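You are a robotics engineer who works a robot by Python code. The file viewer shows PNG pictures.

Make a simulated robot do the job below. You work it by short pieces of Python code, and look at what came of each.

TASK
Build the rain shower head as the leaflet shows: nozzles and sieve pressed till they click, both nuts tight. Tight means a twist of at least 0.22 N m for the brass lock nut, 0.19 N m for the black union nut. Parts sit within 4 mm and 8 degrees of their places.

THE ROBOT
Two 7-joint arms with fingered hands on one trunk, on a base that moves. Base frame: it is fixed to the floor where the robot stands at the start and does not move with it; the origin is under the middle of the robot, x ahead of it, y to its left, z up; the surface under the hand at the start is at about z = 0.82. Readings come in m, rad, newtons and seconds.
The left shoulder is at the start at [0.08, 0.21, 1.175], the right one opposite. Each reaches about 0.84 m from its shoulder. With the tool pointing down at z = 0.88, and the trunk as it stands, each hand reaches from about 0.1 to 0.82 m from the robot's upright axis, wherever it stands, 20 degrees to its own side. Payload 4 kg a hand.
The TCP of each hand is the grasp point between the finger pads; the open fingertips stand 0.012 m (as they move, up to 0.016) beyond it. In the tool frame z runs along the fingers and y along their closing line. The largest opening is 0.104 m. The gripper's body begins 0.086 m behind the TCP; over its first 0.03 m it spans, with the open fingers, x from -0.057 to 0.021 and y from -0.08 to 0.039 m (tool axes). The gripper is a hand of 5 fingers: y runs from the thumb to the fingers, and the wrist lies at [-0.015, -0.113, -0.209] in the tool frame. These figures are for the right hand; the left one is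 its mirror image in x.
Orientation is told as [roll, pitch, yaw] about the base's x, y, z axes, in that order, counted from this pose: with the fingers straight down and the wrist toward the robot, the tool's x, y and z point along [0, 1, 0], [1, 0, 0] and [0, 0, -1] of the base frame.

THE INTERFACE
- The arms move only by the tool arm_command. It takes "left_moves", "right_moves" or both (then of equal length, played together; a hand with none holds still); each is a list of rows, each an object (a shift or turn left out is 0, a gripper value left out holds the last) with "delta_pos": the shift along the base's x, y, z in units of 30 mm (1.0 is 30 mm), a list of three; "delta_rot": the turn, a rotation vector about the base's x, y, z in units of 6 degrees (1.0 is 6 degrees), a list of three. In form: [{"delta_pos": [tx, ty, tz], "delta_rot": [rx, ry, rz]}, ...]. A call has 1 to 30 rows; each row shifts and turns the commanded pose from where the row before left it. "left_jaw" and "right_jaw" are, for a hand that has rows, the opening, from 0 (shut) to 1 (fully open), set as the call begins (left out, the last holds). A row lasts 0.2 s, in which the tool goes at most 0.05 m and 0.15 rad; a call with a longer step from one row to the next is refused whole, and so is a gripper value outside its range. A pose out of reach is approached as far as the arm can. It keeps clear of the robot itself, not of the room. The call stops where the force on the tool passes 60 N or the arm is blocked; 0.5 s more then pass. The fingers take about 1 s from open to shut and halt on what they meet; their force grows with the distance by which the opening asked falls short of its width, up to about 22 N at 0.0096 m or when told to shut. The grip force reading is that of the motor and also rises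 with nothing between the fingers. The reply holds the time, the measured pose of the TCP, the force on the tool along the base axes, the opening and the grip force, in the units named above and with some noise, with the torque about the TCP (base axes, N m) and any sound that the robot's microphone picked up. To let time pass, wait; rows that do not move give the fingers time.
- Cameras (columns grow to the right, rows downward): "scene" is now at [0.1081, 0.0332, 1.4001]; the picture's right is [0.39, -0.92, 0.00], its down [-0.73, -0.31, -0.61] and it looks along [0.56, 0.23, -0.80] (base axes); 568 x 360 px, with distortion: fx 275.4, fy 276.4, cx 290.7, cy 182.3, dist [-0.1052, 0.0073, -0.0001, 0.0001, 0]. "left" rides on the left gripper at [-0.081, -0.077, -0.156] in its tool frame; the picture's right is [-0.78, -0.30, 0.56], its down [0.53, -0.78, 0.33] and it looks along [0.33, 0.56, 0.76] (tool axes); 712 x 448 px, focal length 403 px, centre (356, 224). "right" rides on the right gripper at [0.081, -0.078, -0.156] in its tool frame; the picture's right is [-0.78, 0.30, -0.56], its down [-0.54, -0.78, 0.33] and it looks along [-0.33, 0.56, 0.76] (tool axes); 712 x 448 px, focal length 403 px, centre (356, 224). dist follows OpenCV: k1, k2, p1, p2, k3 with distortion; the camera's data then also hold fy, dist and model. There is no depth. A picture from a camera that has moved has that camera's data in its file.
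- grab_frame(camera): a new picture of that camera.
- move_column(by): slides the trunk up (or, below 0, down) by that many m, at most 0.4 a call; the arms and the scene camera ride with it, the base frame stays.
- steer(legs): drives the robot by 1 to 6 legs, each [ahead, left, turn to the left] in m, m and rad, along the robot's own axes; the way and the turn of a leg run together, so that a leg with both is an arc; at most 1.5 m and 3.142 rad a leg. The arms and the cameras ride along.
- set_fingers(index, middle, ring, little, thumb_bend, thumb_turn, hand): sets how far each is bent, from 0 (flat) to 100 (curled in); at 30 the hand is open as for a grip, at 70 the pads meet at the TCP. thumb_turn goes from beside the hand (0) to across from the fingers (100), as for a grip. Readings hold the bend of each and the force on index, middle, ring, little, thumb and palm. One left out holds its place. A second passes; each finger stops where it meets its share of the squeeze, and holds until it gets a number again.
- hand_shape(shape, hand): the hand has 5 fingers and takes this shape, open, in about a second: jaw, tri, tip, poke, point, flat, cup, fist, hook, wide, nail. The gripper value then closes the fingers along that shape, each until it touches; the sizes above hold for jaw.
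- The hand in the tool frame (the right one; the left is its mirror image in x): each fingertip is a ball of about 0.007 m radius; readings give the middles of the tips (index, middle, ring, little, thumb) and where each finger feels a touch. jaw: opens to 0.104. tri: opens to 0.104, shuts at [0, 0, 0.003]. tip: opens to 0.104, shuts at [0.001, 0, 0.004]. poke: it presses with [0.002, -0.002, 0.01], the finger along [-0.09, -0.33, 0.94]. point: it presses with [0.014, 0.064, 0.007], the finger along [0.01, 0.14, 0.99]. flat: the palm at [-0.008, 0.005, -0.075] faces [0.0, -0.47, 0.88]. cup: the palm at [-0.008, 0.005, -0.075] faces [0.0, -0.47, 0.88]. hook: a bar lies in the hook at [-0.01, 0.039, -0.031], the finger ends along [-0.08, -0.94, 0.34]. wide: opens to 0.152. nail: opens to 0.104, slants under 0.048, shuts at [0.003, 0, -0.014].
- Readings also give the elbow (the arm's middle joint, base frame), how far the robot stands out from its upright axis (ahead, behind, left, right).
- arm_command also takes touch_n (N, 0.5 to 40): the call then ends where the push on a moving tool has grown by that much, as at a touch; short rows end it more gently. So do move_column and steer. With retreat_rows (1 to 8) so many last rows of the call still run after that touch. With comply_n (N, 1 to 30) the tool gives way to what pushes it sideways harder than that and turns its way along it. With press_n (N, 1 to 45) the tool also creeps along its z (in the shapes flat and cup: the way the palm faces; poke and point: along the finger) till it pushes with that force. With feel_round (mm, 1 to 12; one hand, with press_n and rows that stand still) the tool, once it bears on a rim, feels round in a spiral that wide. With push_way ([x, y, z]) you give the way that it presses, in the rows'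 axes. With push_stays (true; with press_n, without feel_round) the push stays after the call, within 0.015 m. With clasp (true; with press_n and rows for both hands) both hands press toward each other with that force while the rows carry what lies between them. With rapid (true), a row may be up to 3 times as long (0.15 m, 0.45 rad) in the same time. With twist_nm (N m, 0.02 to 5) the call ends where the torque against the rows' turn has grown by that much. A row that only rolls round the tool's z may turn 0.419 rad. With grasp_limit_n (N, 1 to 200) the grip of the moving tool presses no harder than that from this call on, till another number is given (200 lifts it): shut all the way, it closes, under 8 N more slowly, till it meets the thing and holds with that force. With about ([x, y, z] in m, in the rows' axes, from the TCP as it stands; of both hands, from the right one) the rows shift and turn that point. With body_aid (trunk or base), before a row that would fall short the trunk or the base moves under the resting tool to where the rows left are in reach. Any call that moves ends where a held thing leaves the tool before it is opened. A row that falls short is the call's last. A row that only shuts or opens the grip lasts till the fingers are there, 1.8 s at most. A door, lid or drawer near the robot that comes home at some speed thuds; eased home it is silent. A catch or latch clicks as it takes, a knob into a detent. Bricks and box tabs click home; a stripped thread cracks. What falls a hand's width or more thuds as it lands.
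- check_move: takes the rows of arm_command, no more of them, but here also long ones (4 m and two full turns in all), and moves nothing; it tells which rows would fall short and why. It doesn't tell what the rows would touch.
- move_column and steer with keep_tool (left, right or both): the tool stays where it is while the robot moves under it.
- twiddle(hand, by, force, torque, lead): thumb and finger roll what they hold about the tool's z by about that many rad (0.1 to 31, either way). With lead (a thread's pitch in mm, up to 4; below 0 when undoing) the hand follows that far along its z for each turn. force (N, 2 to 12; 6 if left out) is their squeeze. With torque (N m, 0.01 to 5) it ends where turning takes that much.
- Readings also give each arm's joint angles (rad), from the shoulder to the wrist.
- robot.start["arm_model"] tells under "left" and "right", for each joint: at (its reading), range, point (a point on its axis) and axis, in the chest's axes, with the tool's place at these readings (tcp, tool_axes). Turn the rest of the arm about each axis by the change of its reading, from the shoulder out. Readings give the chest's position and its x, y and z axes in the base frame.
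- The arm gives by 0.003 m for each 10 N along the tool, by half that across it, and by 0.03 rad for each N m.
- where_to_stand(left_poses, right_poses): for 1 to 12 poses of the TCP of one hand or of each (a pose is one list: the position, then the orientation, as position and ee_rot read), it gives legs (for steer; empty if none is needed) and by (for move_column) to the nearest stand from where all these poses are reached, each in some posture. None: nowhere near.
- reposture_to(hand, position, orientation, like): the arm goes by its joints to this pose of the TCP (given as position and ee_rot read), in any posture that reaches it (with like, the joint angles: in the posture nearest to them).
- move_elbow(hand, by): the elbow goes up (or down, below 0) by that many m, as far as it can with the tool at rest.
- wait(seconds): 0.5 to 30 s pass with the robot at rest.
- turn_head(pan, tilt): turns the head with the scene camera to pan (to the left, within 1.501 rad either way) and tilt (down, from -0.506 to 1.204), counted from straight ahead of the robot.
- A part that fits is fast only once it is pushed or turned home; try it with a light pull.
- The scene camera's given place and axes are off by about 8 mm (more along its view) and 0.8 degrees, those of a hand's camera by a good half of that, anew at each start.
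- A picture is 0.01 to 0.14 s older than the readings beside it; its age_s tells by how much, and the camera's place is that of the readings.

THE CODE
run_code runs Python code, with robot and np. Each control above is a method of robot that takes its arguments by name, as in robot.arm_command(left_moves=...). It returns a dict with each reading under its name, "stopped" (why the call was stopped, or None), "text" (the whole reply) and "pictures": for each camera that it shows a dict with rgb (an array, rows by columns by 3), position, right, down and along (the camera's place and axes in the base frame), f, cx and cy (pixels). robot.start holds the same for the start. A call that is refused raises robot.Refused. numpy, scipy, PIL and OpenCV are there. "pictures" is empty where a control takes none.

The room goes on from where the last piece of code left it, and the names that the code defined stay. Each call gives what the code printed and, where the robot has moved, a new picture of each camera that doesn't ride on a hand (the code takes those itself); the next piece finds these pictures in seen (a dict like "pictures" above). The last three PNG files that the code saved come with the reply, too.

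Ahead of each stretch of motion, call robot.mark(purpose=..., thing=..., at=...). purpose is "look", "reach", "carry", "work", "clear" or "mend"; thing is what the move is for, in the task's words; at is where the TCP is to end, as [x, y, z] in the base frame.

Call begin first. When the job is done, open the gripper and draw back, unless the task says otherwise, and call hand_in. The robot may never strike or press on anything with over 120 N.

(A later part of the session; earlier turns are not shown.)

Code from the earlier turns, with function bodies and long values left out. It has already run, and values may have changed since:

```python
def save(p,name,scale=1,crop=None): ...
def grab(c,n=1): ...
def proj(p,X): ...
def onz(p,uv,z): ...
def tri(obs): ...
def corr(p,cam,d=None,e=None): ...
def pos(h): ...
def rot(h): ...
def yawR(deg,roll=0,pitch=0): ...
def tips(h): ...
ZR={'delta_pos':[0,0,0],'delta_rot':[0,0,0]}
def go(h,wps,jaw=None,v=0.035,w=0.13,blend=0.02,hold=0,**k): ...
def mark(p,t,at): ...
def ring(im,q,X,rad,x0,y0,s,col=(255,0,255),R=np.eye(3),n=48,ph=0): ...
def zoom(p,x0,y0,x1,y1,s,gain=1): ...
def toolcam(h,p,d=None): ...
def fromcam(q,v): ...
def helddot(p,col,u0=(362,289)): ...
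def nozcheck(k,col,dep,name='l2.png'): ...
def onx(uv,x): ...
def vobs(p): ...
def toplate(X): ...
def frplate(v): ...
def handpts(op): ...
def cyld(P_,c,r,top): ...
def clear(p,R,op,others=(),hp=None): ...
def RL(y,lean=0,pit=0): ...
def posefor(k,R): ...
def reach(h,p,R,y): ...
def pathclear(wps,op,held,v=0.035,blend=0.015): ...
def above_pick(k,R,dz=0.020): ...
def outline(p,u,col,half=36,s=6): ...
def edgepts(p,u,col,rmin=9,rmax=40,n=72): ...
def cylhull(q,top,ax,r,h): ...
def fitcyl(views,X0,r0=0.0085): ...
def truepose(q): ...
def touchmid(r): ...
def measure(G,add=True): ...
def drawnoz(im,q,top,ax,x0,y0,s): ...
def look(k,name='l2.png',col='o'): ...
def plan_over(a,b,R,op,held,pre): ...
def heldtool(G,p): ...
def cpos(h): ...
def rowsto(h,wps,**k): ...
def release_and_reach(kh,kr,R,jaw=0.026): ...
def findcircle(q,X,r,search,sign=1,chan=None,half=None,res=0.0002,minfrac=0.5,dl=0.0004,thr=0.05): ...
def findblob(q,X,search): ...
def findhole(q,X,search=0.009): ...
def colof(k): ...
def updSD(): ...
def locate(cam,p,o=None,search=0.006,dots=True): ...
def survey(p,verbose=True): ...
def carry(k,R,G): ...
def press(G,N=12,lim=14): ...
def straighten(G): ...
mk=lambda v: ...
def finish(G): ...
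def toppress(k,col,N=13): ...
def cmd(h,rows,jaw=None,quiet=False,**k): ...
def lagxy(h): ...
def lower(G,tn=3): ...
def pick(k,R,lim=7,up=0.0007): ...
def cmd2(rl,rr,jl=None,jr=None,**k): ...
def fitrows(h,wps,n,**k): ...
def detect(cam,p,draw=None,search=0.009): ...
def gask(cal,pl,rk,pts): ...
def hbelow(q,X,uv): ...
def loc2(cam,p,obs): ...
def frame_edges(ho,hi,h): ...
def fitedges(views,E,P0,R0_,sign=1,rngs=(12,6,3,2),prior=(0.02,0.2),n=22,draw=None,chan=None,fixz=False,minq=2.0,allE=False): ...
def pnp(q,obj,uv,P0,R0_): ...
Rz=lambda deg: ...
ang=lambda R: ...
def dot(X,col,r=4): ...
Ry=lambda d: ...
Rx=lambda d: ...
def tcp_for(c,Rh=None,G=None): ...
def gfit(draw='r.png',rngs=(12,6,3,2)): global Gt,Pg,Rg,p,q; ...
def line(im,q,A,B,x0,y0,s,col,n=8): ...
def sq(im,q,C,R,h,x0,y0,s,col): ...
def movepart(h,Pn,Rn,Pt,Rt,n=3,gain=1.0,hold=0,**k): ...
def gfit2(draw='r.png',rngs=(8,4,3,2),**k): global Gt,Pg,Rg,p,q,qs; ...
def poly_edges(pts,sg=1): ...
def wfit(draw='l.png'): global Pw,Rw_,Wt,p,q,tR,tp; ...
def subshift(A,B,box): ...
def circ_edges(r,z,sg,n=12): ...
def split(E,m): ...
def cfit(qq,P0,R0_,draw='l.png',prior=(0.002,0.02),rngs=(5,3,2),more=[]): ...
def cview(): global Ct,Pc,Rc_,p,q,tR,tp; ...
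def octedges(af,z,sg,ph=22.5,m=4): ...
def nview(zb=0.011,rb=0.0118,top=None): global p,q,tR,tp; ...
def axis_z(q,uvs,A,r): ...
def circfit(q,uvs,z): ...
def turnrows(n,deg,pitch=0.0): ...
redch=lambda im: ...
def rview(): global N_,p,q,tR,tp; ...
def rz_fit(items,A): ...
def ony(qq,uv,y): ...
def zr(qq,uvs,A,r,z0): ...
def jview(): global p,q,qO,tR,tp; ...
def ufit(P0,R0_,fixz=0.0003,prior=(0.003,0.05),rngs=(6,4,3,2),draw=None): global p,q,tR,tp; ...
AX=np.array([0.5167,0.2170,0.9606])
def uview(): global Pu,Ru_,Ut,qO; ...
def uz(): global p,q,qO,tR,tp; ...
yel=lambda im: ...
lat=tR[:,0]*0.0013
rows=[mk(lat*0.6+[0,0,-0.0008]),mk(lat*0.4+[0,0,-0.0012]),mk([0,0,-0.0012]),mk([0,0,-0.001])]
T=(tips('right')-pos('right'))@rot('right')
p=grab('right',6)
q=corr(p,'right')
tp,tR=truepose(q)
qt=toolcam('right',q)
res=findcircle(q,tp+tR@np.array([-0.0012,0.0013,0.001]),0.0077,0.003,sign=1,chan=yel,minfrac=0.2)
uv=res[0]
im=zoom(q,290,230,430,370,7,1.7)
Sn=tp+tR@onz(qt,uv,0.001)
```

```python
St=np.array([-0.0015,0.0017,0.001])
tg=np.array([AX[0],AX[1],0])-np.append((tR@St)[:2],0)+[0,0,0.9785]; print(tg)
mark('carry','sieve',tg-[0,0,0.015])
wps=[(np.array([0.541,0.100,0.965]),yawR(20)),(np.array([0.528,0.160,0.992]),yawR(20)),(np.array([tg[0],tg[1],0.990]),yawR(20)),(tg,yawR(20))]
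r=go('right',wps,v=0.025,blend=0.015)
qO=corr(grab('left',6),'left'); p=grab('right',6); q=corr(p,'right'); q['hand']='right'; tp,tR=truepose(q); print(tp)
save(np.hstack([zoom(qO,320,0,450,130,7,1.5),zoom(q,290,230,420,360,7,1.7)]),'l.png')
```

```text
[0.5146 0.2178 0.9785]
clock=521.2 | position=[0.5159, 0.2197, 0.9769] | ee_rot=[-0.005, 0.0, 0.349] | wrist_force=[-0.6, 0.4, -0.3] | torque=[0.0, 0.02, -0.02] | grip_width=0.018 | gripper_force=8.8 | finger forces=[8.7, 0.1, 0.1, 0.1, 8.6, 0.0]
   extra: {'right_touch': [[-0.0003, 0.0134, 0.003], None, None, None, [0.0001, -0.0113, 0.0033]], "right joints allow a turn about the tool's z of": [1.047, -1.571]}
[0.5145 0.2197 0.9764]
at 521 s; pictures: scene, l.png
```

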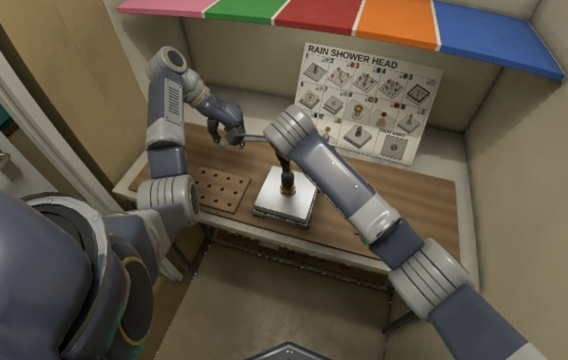

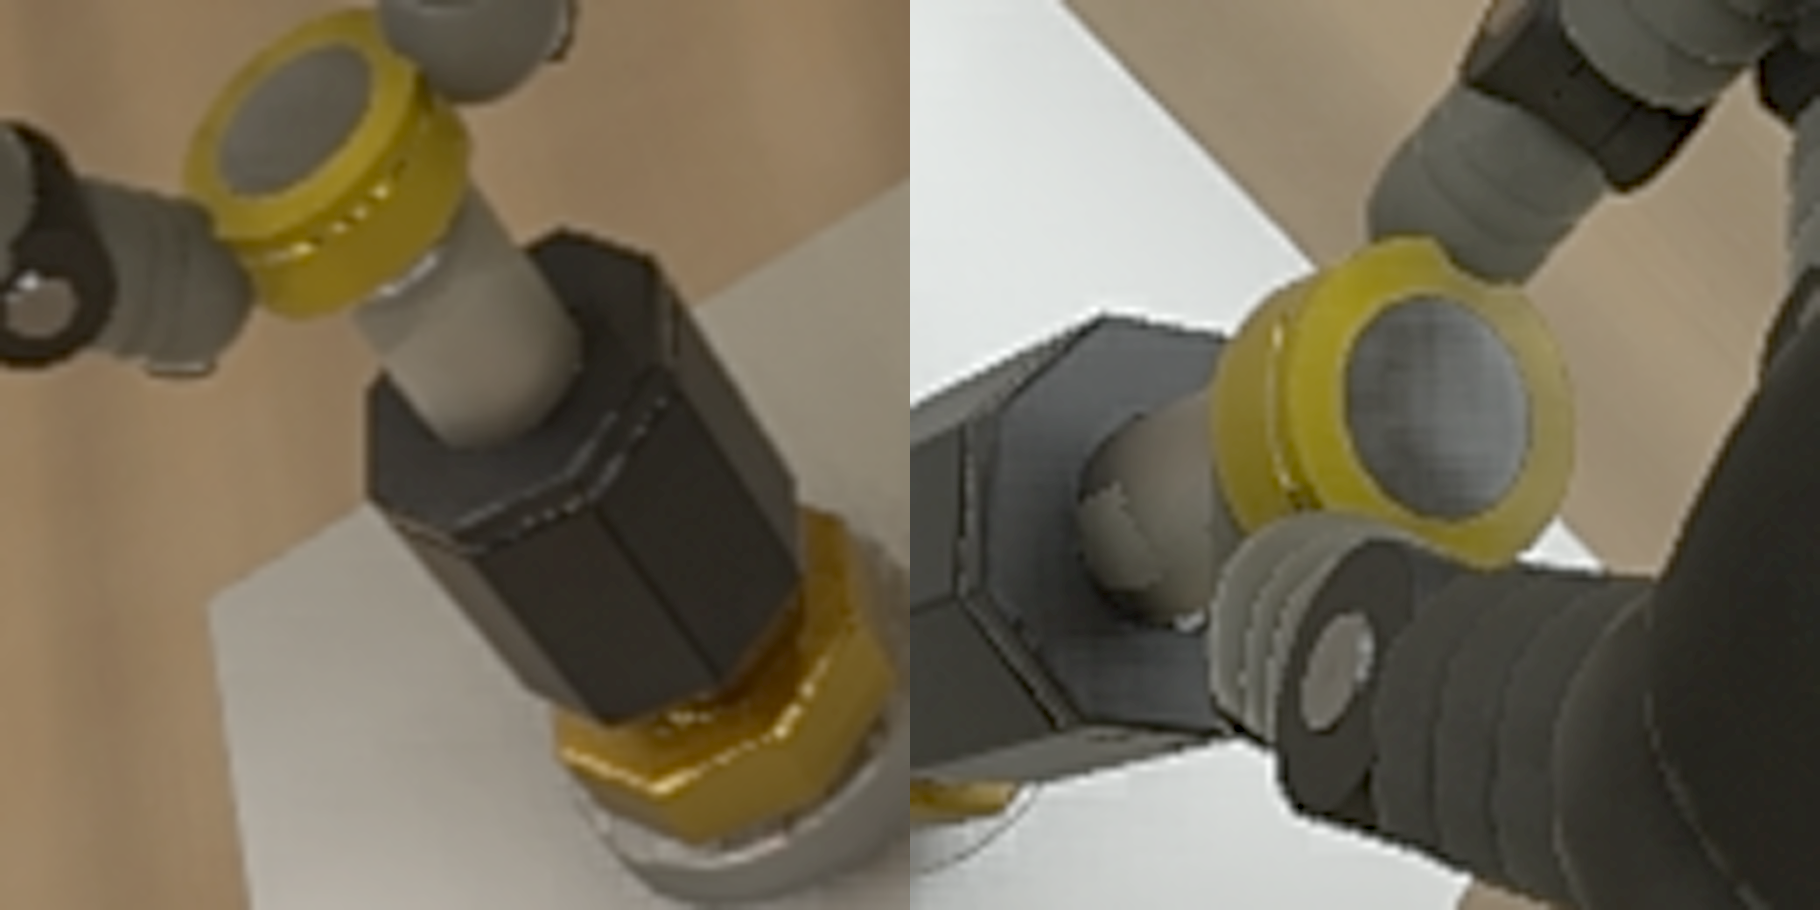

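```python
def svmeas(show_=True):
    global qO,p,q,tp,tR,Sn,An
    qO=corr(grab('left',8),'left'); p=grab('right',6); q=corr(p,'right'); q['hand']='right'; tp,tR=truepose(q)
    S0=tp+tR@St
    a=findcircle(q,S0,0.0077,0.003,sign=1,chan=yel,minfrac=0.2)
    b=findcircle(qO,a[1],0.0077,0.004,sign=1,chan=yel,minfrac=0.2)
    Sn,e=tri([(q,a[0]),(qO,b[0])]); print('sieve',Sn,e,a[2],b[2],'tool',(Sn-tp)@tR)
    ims=[]
    for qq,(x0,y0) in ((qO,(335,0)),(q,(300,245))):
        s=9; im=zoom(qq,x0,y0,x0+100,y0+100,s,1.7)
        ring(im,qq,Sn,0.0077,x0,y0,s,(255,0,0)); ring(im,qq,Sn,0.012,x0,y0,s,(255,0,0)); ring(im,qq,Sn-[0,0,0.01],0.012,x0,y0,s,(255,0,0))
        for z in (AX[2],0.940): ring(im,qq,np.array([AX[0],AX[1],z]),0.0076,x0,y0,s,(0,255,0))
        ims.append(im)
    save(np.hstack(ims),'l.png')
svmeas(); print(AX, qO['position'], q['position'])
```

```text
sieve [0.5173 0.2188 0.9756] [array([ 1. , -0.7]), array([1. , 0.1])] 0.9583333333333334 0.6458333333333334 tool [-0.0018  0.0023  0.0008]
[0.5167 0.217  0.9606] [0.4354 0.437  1.1251] [0.4067 0.2698 1.1317]
at 521 s; pictures: l.png
```

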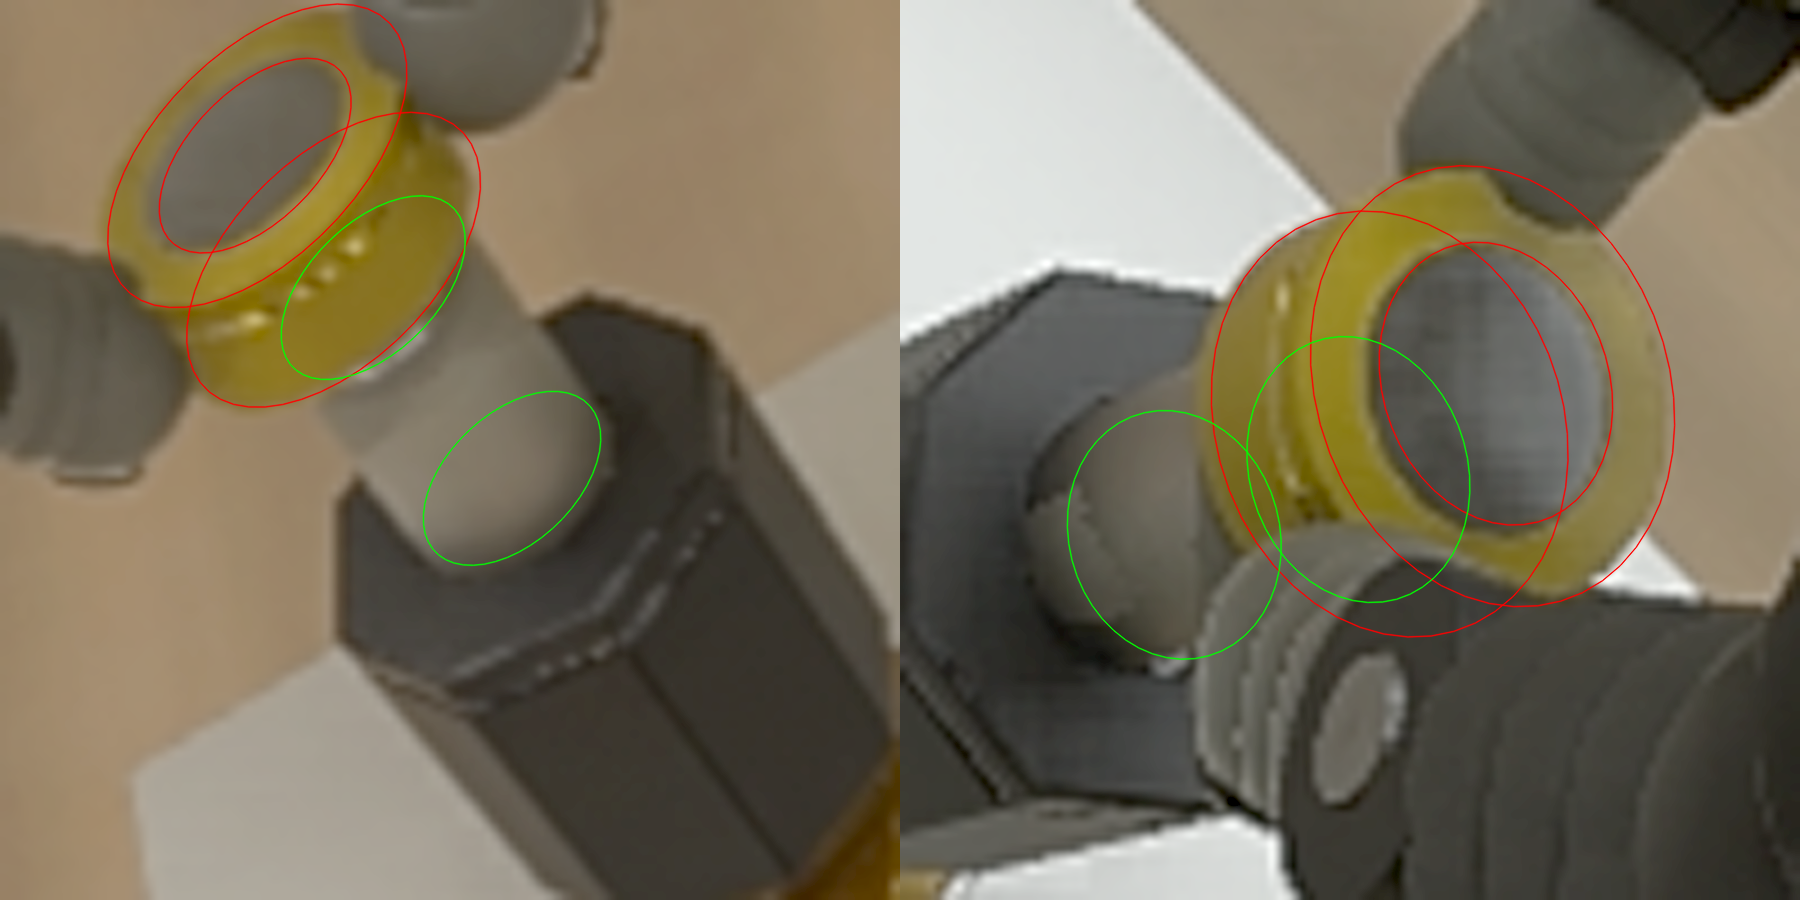

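```python
d=np.array([-0.0012,-0.0009,-0.0035])
r=cmd('right',[mk(d*0.5),mk(d*0.5)],touch_n=2.5)
svmeas()
```

```text
clock=521.9 | position=[0.5128, 0.2181, 0.9736] | ee_rot=[-0.005, 0.0, 0.349] | wrist_force=[-1.1, -0.1, 0.8] | torque=[0.0, 0.03, 0.02] | grip_width=0.018 | gripper_force=8.8 | finger forces=[8.6, 0.0, 0.0, 0.0, 8.6, 0.0]
   extra: {'right_touch': [[0.0, 0.0126, 0.0026], None, None, None, [0.0002, -0.0105, 0.003]], "right joints allow a turn about the tool's z of": [1.047, -1.571]}
sieve [0.5155 0.2177 0.9724] [array([ 0.8, -0.5]), array([0.7, 0.1])] 0.9375 0.5208333333333334 tool [-0.0017  0.0021  0.0007]
at 522 s; pictures: scene, l.png
```

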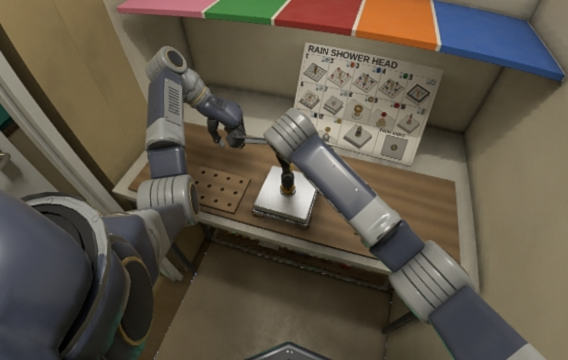

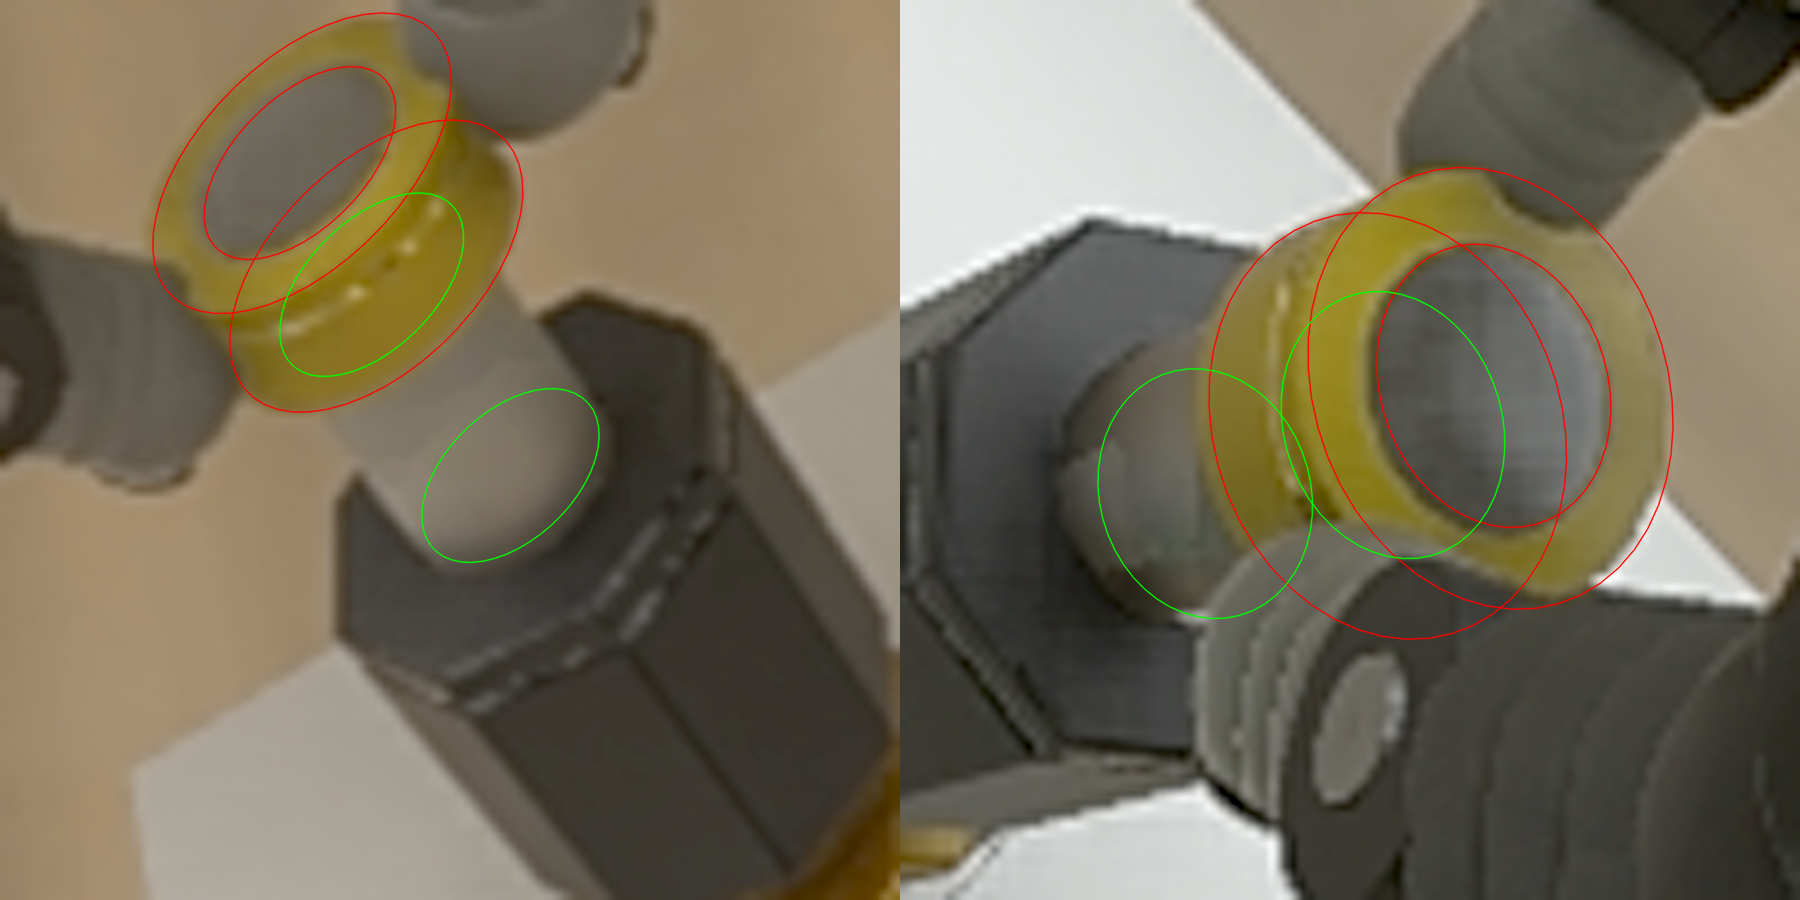

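```python
mark('work','sieve',[tp[0],tp[1],0.964])
rows=[mk([0.0002,0.0002,-0.0015])]+[mk([0,0,-0.0015])]*6
r=cmd('right',rows,touch_n=3.0); print(r.get('heard'))
svmeas()
```

```text
clock=523.6 | position=[0.5143, 0.2166, 0.9646] | ee_rot=[-0.005, -0.002, 0.349] | wrist_force=[0.0, 1.0, 2.1] | torque=[0.05, -0.01, -0.01] | grip_width=0.0174 | gripper_force=9.0 | finger forces=[7.8, 0.1, 0.0, 0.1, 8.1, 0.1]
   extra: {'right_touch': [[0.0012, 0.0128, 0.0037], None, None, None, [-0.0002, -0.0096, 0.0025]], "right joints allow a turn about the tool's z of": [1.047, -1.571]}
None
sieve [0.5177 0.2179 0.9653] [array([-0.2,  0.1]), array([-0.2, -0. ])] 0.9583333333333334 0.5833333333333334 tool [-0.0005  0.0019 -0.001 ]
at 524 s; pictures: scene, l.png
```

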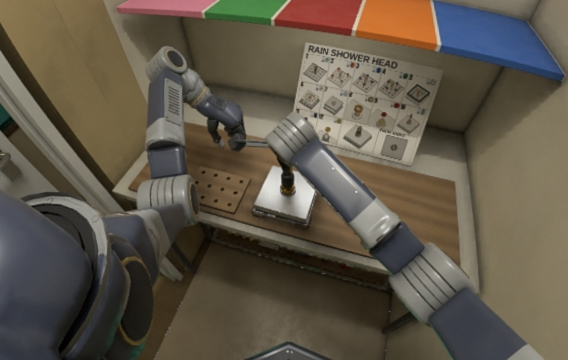

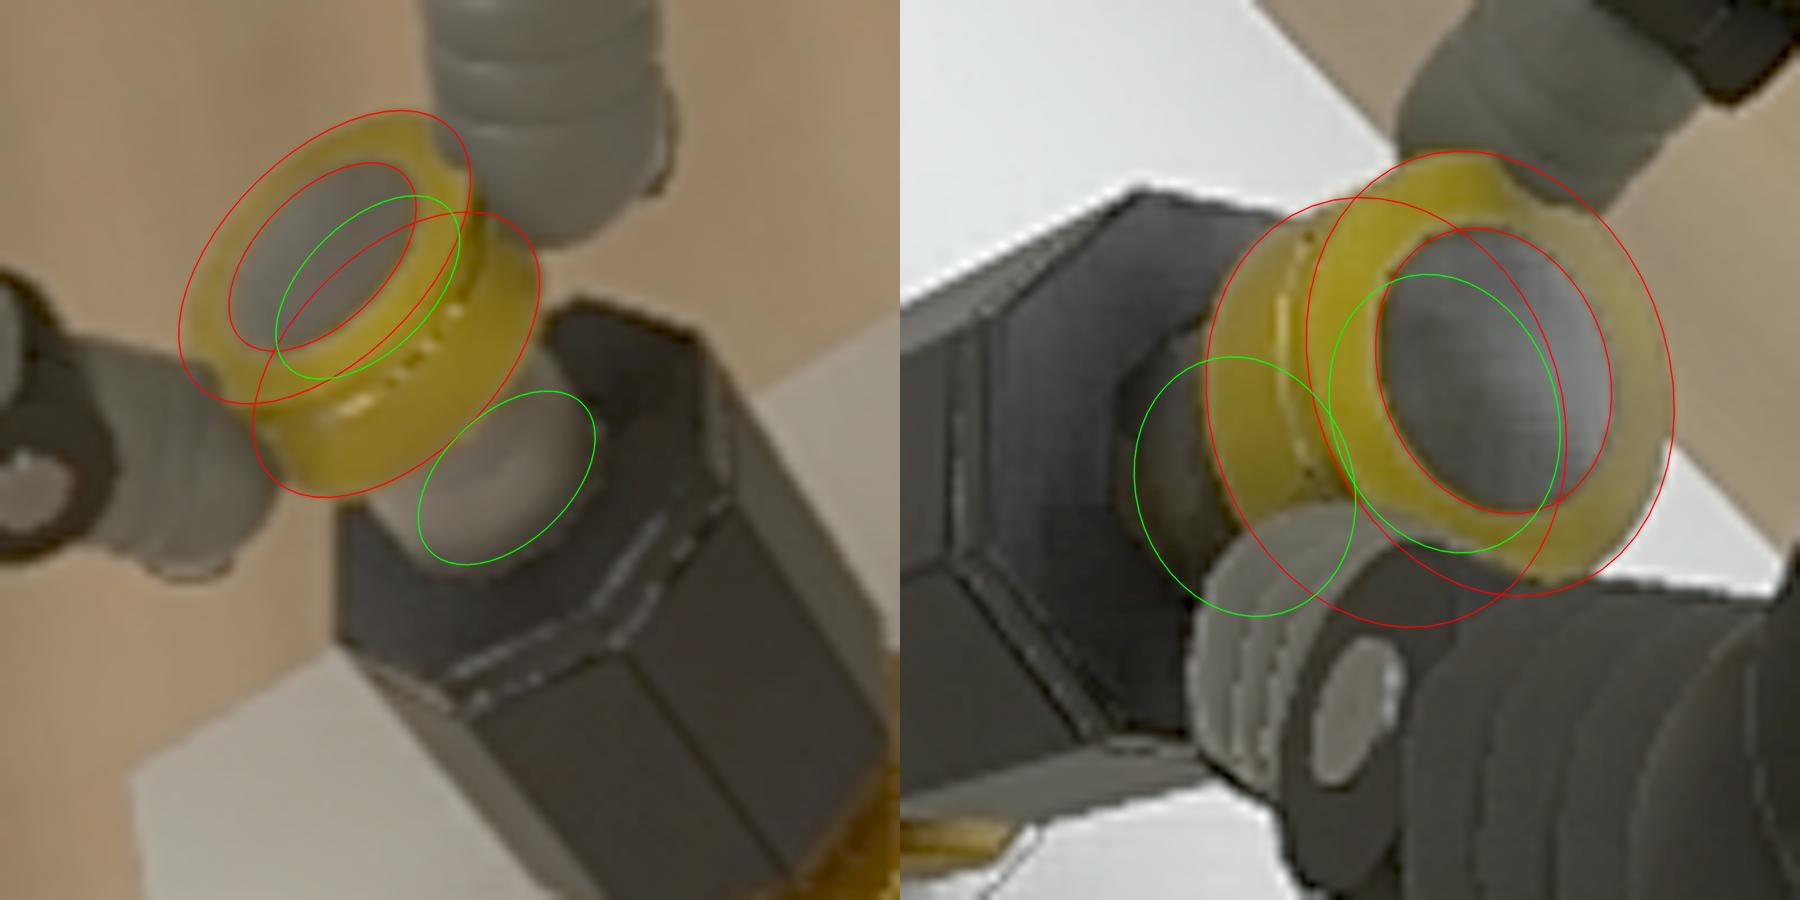

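```python
rows=[ZR]+[mk([0,0,-0.0013])]*7
r=cmd('right',rows,jaw=0.0,grasp_limit_n=17,touch_n=13.0); print(r.get('heard'))
svmeas()
```

```text
clock=525.6 | position=[0.5139, 0.2173, 0.9615] | ee_rot=[-0.002, -0.01, 0.348] | wrist_force=[-0.5, -0.5, 10.5] | torque=[0.0, 0.0, -0.05] | grip_width=0.017 | gripper_force=16.8 | finger forces=[17.9, 0.1, 0.0, 0.1, 18.9, 0.1]
   extra: {'right_touch': [[0.0015, 0.0148, 0.0032], None, None, None, [0.0003, -0.0093, 0.0026]], "right joints allow a turn about the tool's z of": [0.873, -1.571], 'heard': 'snap'}
snap
sieve [0.5167 0.2188 0.9645] [array([ 0.5, -0.3]), array([0.5, 0.1])] 1.0 0.5833333333333334 tool [-0.0002  0.003  -0.0031]
at 526 s; pictures: scene, l.png
```

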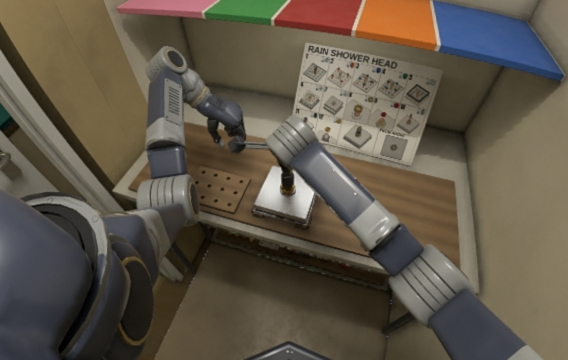

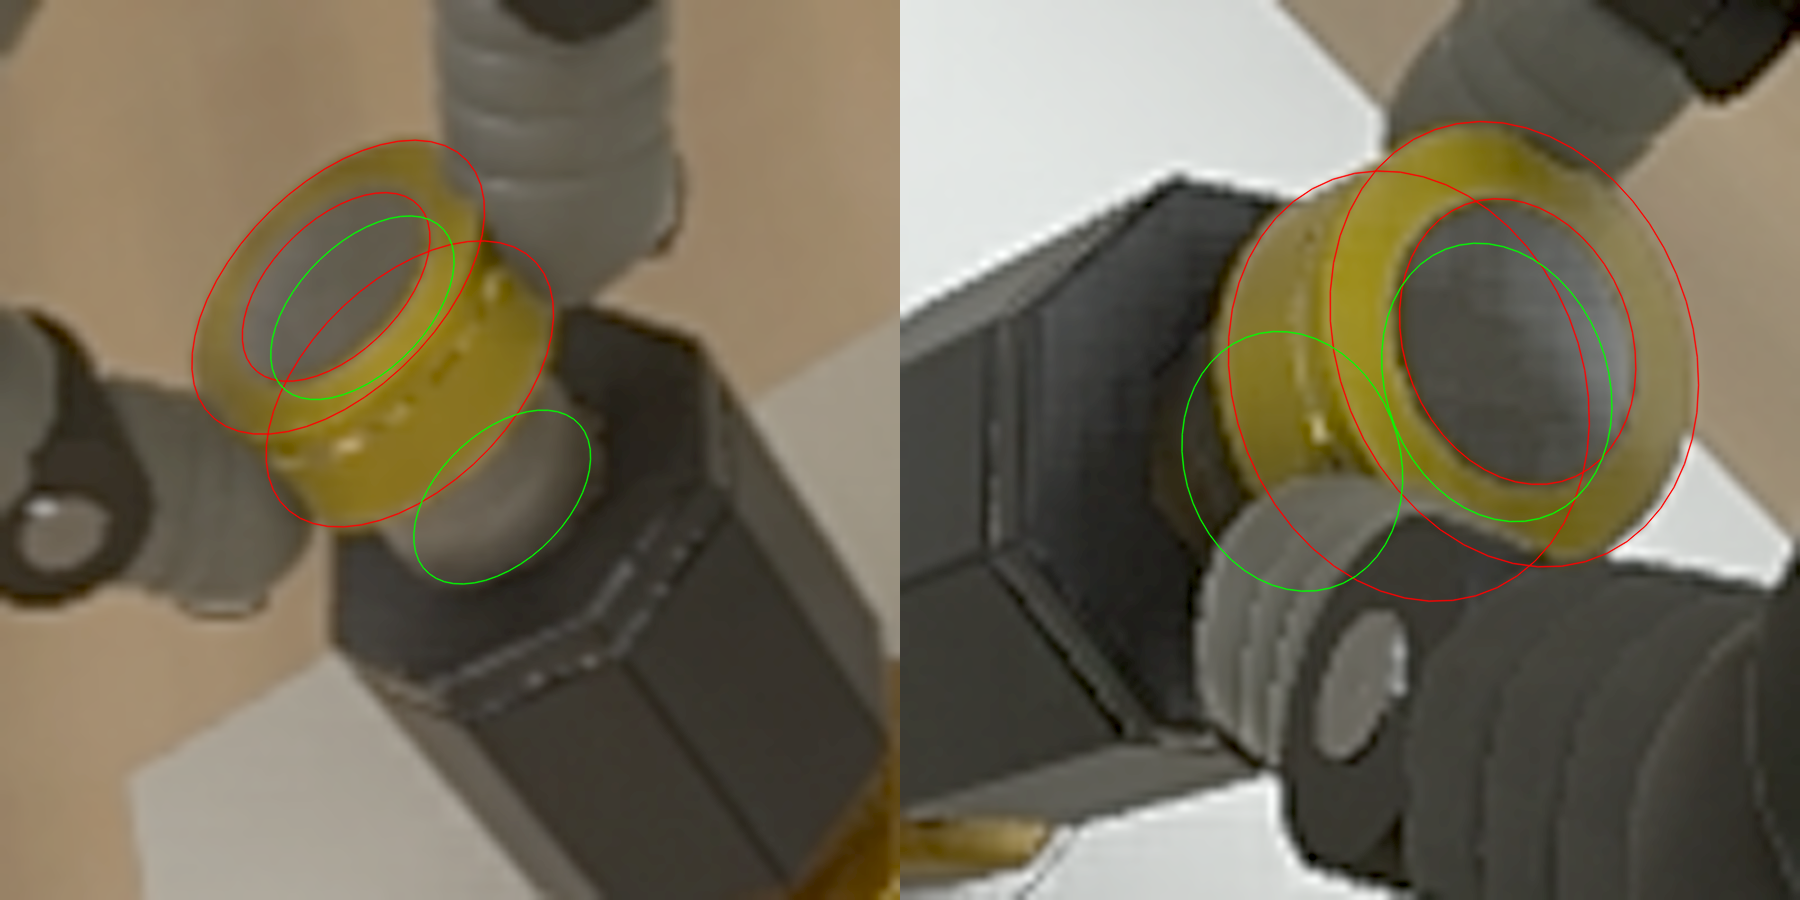

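```python
r=cmd('right',[mk([0,0,0.002])]*3+[ZR,ZR],quiet=True); print(pos('right'),r['right_mean force'],r.get('heard'))
for i in range(3):
    Fz=r['right_mean force'][2]
    if Fz<-1.5: break
    dz=float(np.clip((Fz+2.2)*0.0007,0.0008,0.003))
    r=cmd('right',[mk([0,0,dz]),ZR,ZR,ZR],quiet=True); print(dz,pos('right'),r['right_mean force'],r.get('heard'))
svmeas()
```

```text
[0.5138 0.2183 0.9638] [-0.03, -1.08, 2.98] None
0.003 [0.5131 0.2172 0.9639] [0.97, -0.03, -1.09] None
0.0008 [0.513  0.2174 0.964 ] [0.79, -0.3, -2.22] None
sieve [0.5177 0.2166 0.9632] [array([ 0.7, -0.4]), array([0.6, 0.1])] 0.9375 0.5625 tool [-0.0009  0.0036 -0.0006]
at 529 s; pictures: scene, l.png
```

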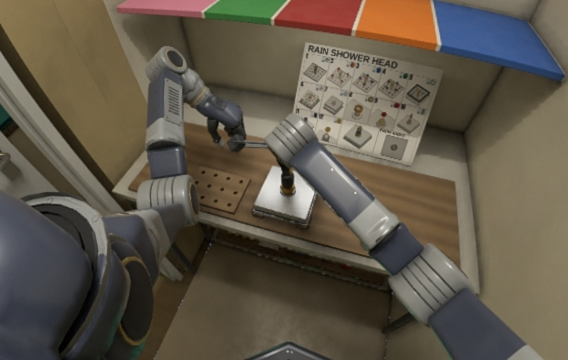

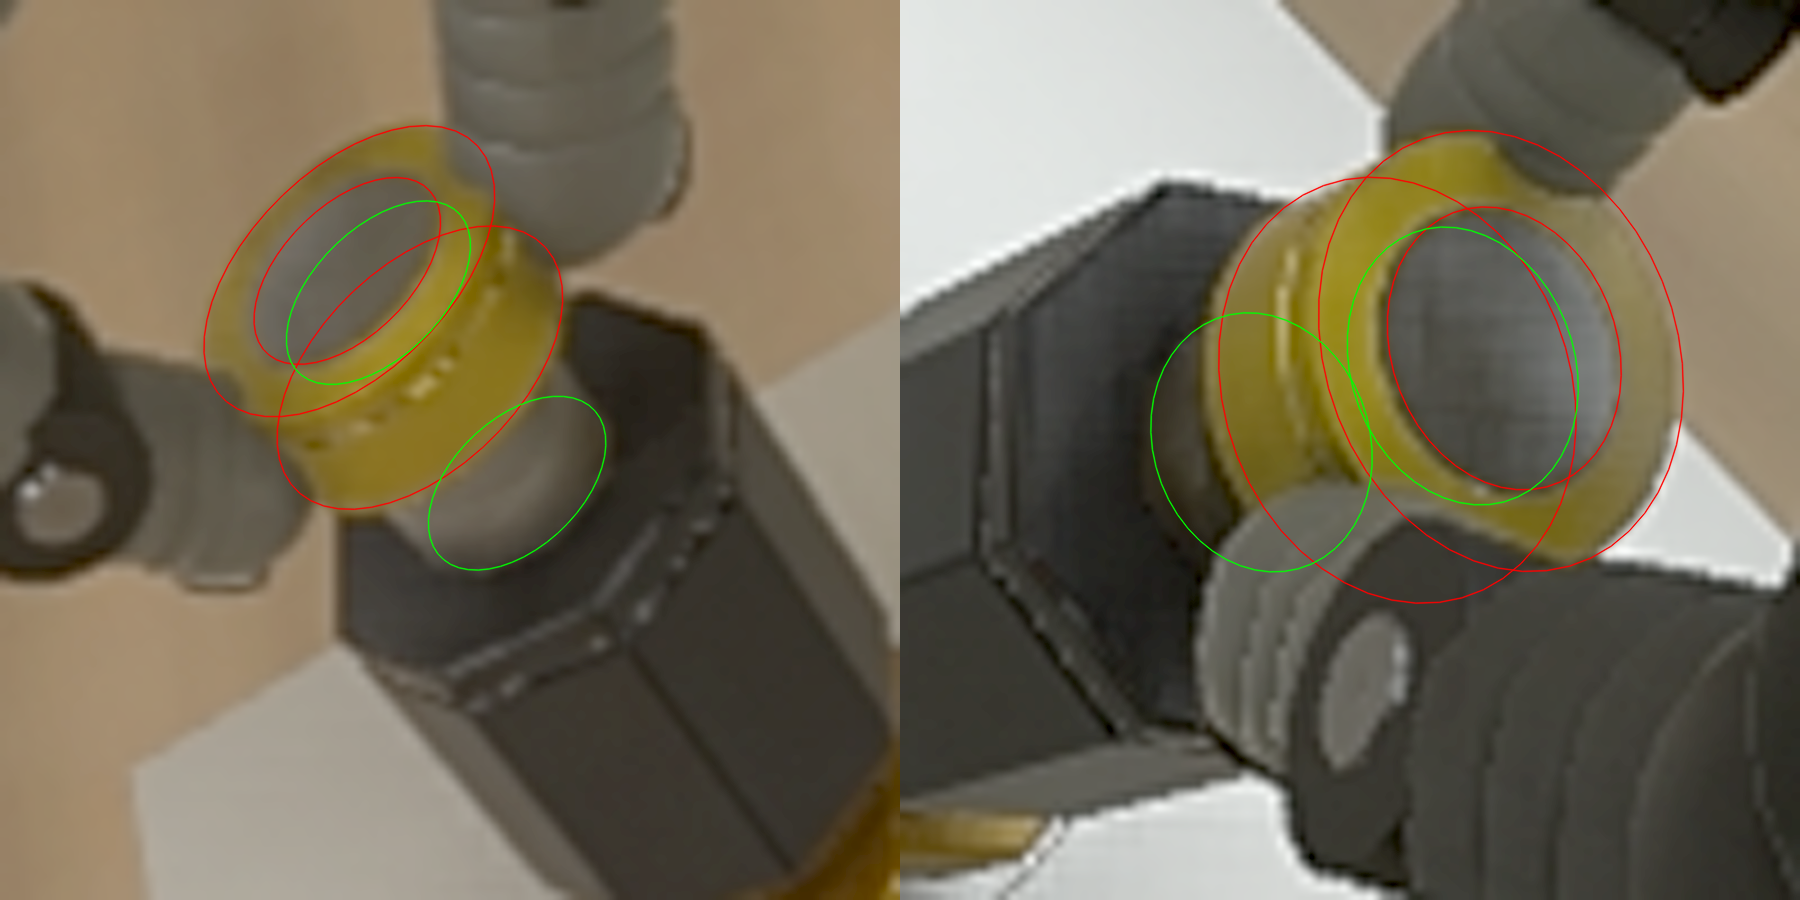

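```python
end=np.array([0.47,0.06,1.005])
mark('clear','sieve',end)
r=cmd('right',[mk([0,0,-0.0012]),ZR,ZR],jaw=0.062,grasp_limit_n=200,quiet=True)
print(r['right_grip_width'],r['right_wrist_force'],r['right_finger forces'],r.get('heard'))
if max(r['right_finger forces'][:5])<0.5 and r['right_grip_width']>0.04:
    P0=pos('right')
    wps=[(np.array([P0[0],P0[1],1.008]),yawR(20)),(end,yawR(10))]
    r=go('right',wps,v=0.03,blend=0.015)
qO=corr(grab('left',8),'left'); p=grab('right',6); q=corr(p,'right'); q['hand']='right'
save(zoom(qO,320,0,600,260,4,1.4),'l.png'); save(p,'r.png',1.6)
sc=grab('scene',6); save(sc,'s.png',2.4)
```

```text
0.0532 [0.5, 0.5, 0.6] [0.0, 0.0, 0.1, 0.1, 0.1, 0.0] None
clock=531.8 | position=[0.4709, 0.0603, 1.0051] | ee_rot=[0.005, 0.0, 0.168] | wrist_force=[0.8, -0.5, -1.0] | torque=[0.0, 0.04, 0.01] | grip_width=0.0646 | gripper_force=0.0 | finger forces=[0.0, 0.0, 0.0, 0.0, 0.0, 0.0]
   extra: {"right joints allow a turn about the tool's z of": [2.618, -3.142]}
at 532 s; pictures: scene, l.png, r.png, s.png
```

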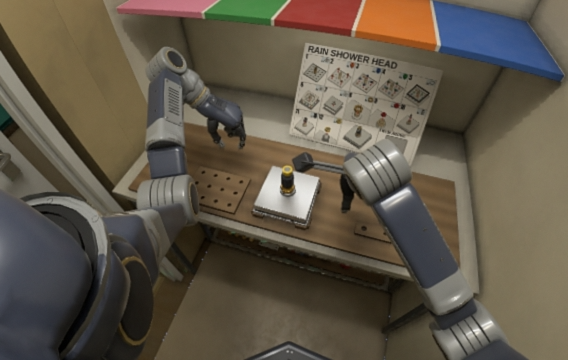

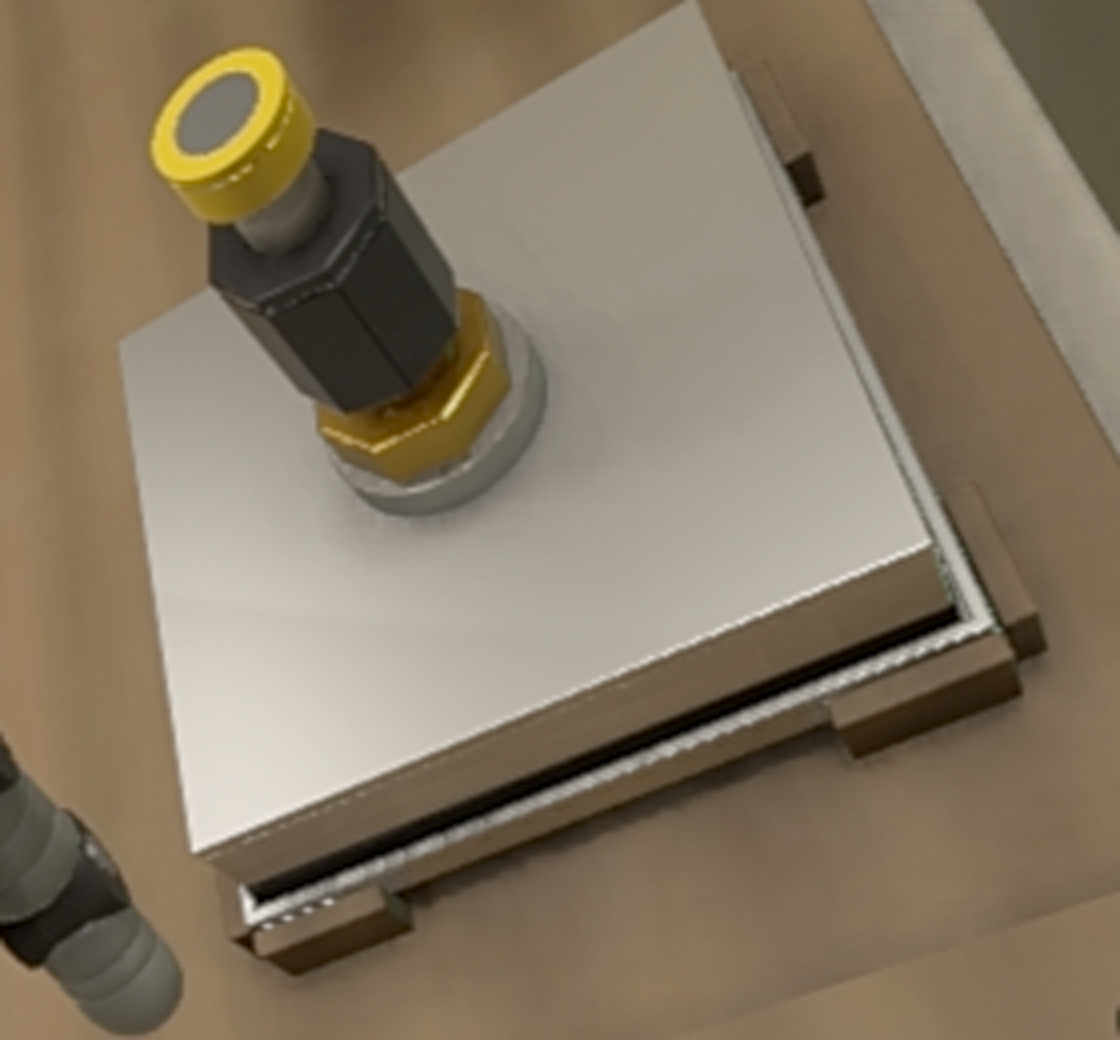

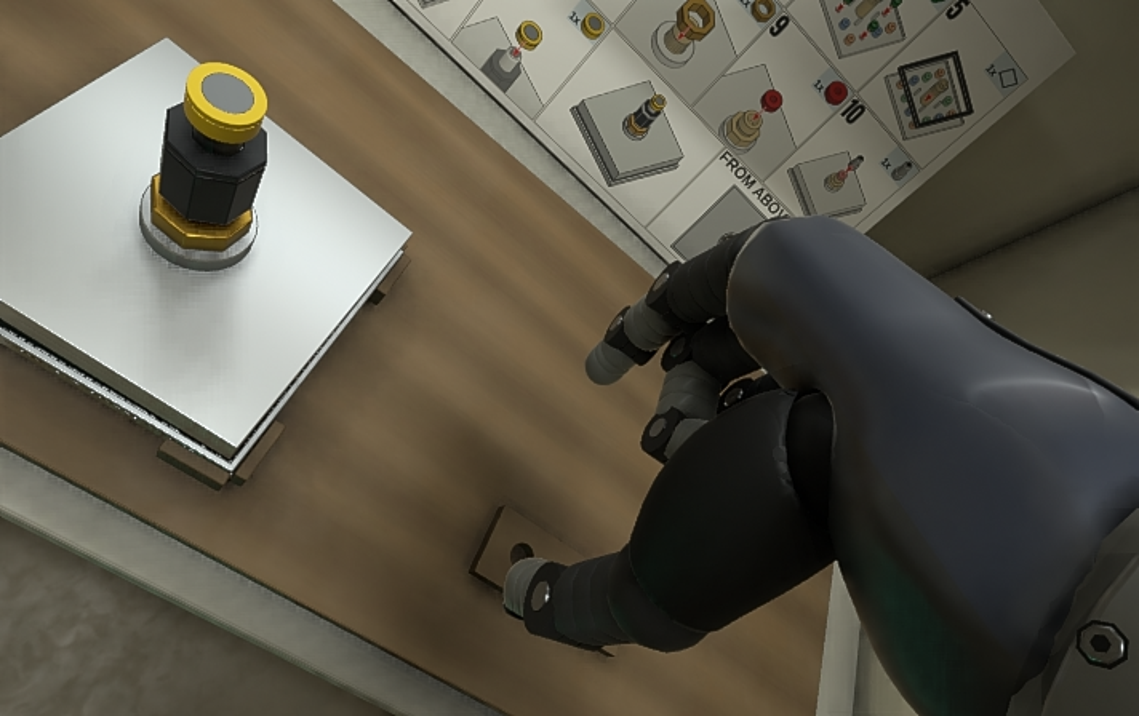

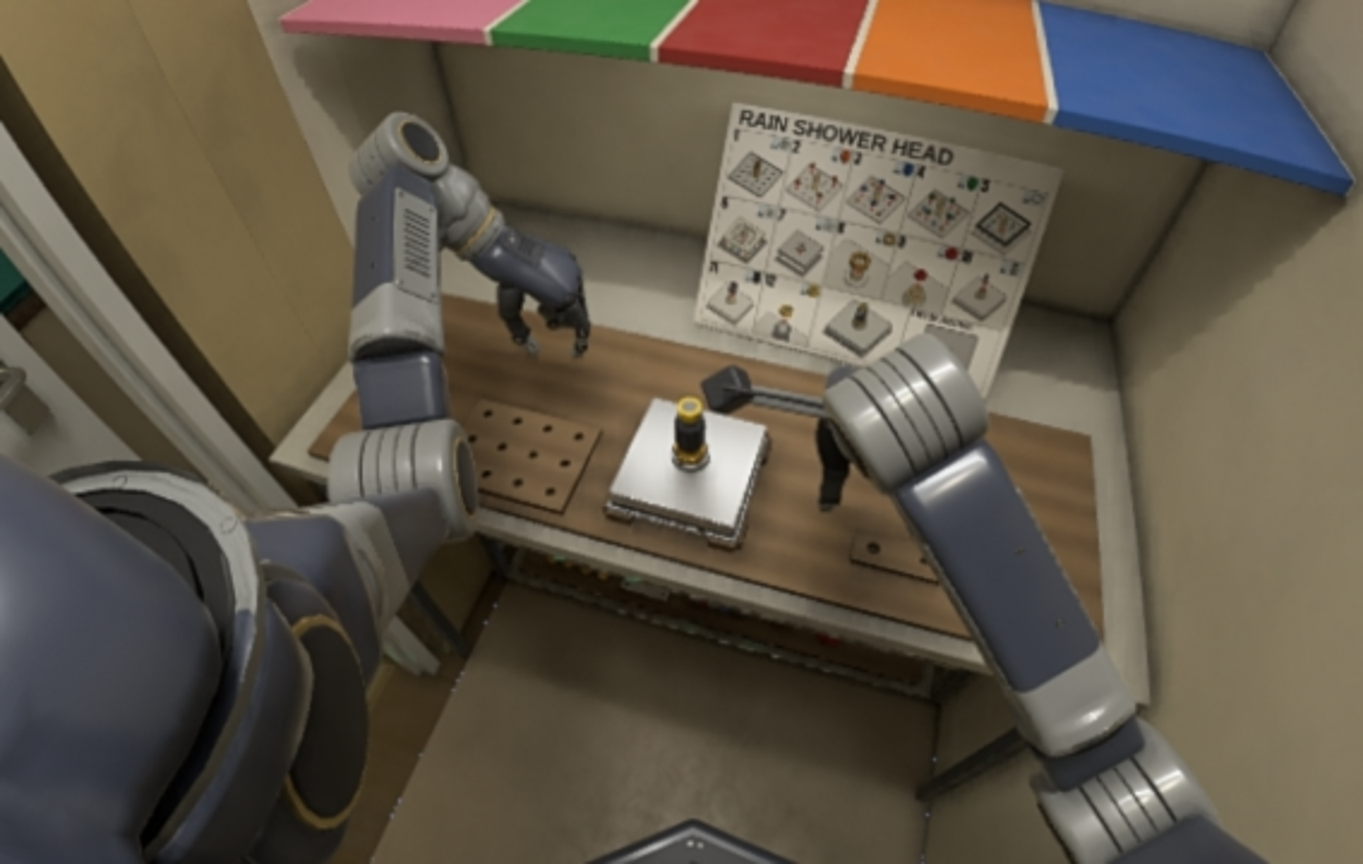

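```python
S0=np.array([AX[0],AX[1],0.9636])
a=findcircle(q,S0,0.0077,0.004,sign=1,chan=yel,minfrac=0.2); b=findcircle(qO,S0,0.0077,0.004,sign=1,chan=yel,minfrac=0.2)
Sn,e=tri([(q,a[0]),(qO,b[0])]); print(Sn,e,Sn-S0)
ims=[]
for qq in (qO,q):
    u=proj(qq,Sn).astype(int); x0,y0=max(u[0]-45,0),max(u[1]-30,0); s=6
    im=zoom(qq,x0,y0,x0+130,y0+150,s,1.5)
    ring(im,qq,Sn,0.012,x0,y0,s,(255,0,0)); ring(im,qq,Sn-[0,0,0.01],0.012,x0,y0,s,(255,0,0)); ims.append(im)
save(np.hstack(ims),'l.png')
```

```text
[0.5161 0.2177 0.9643] [array([ 0.5, -0.4]), array([0.5, 0. ])] [-0.0006  0.0007  0.0007]
at 532 s; pictures: l.png
```

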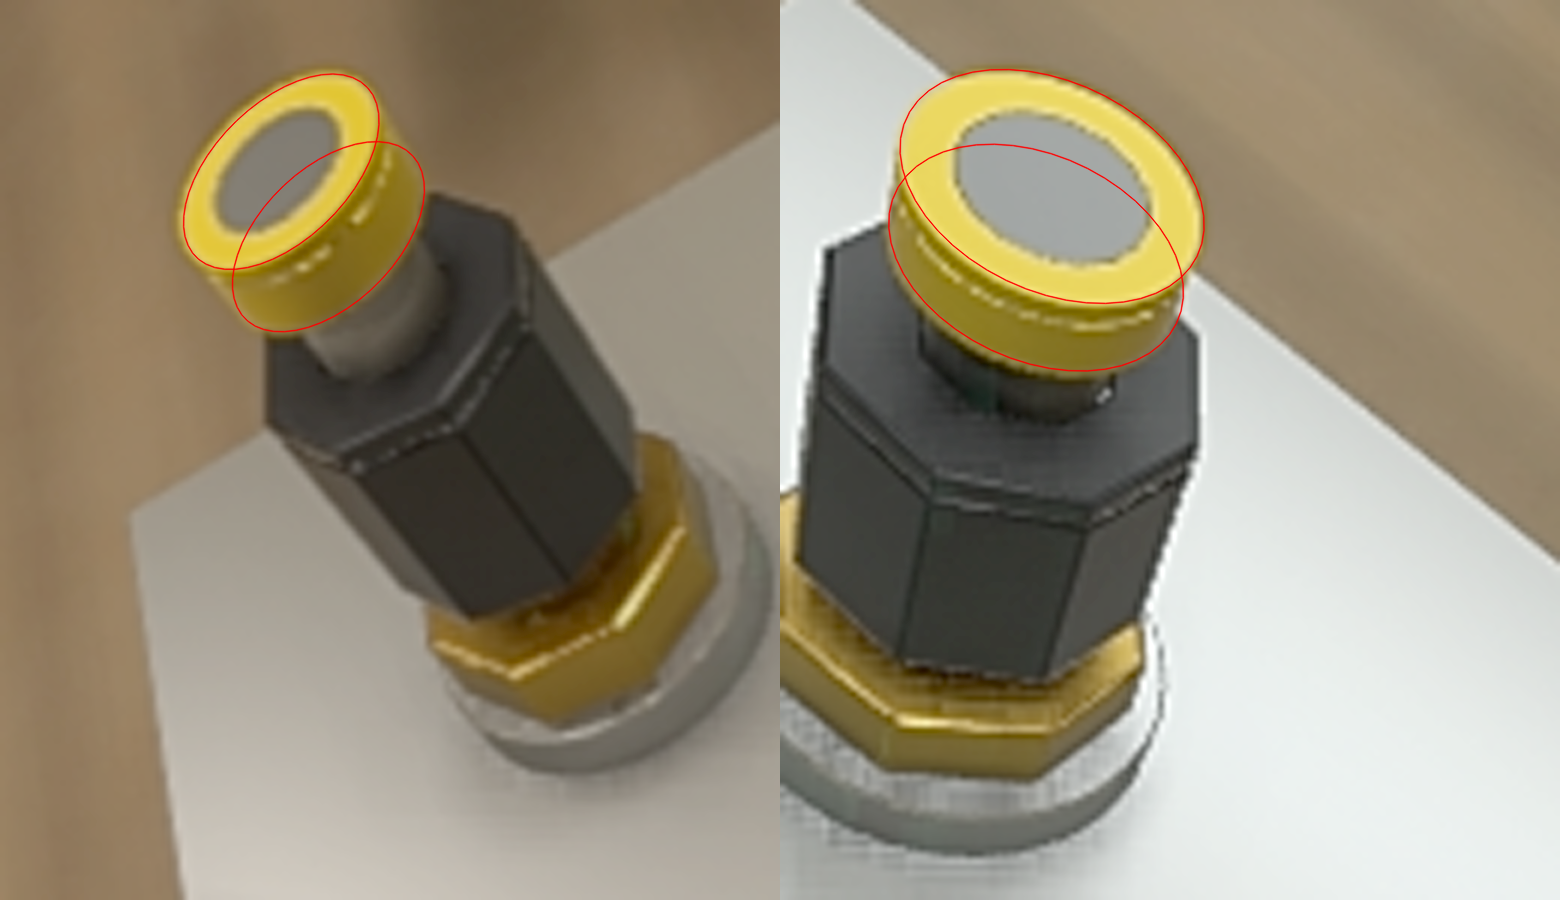

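Request:
hand_in()

```text
Handed in.
```

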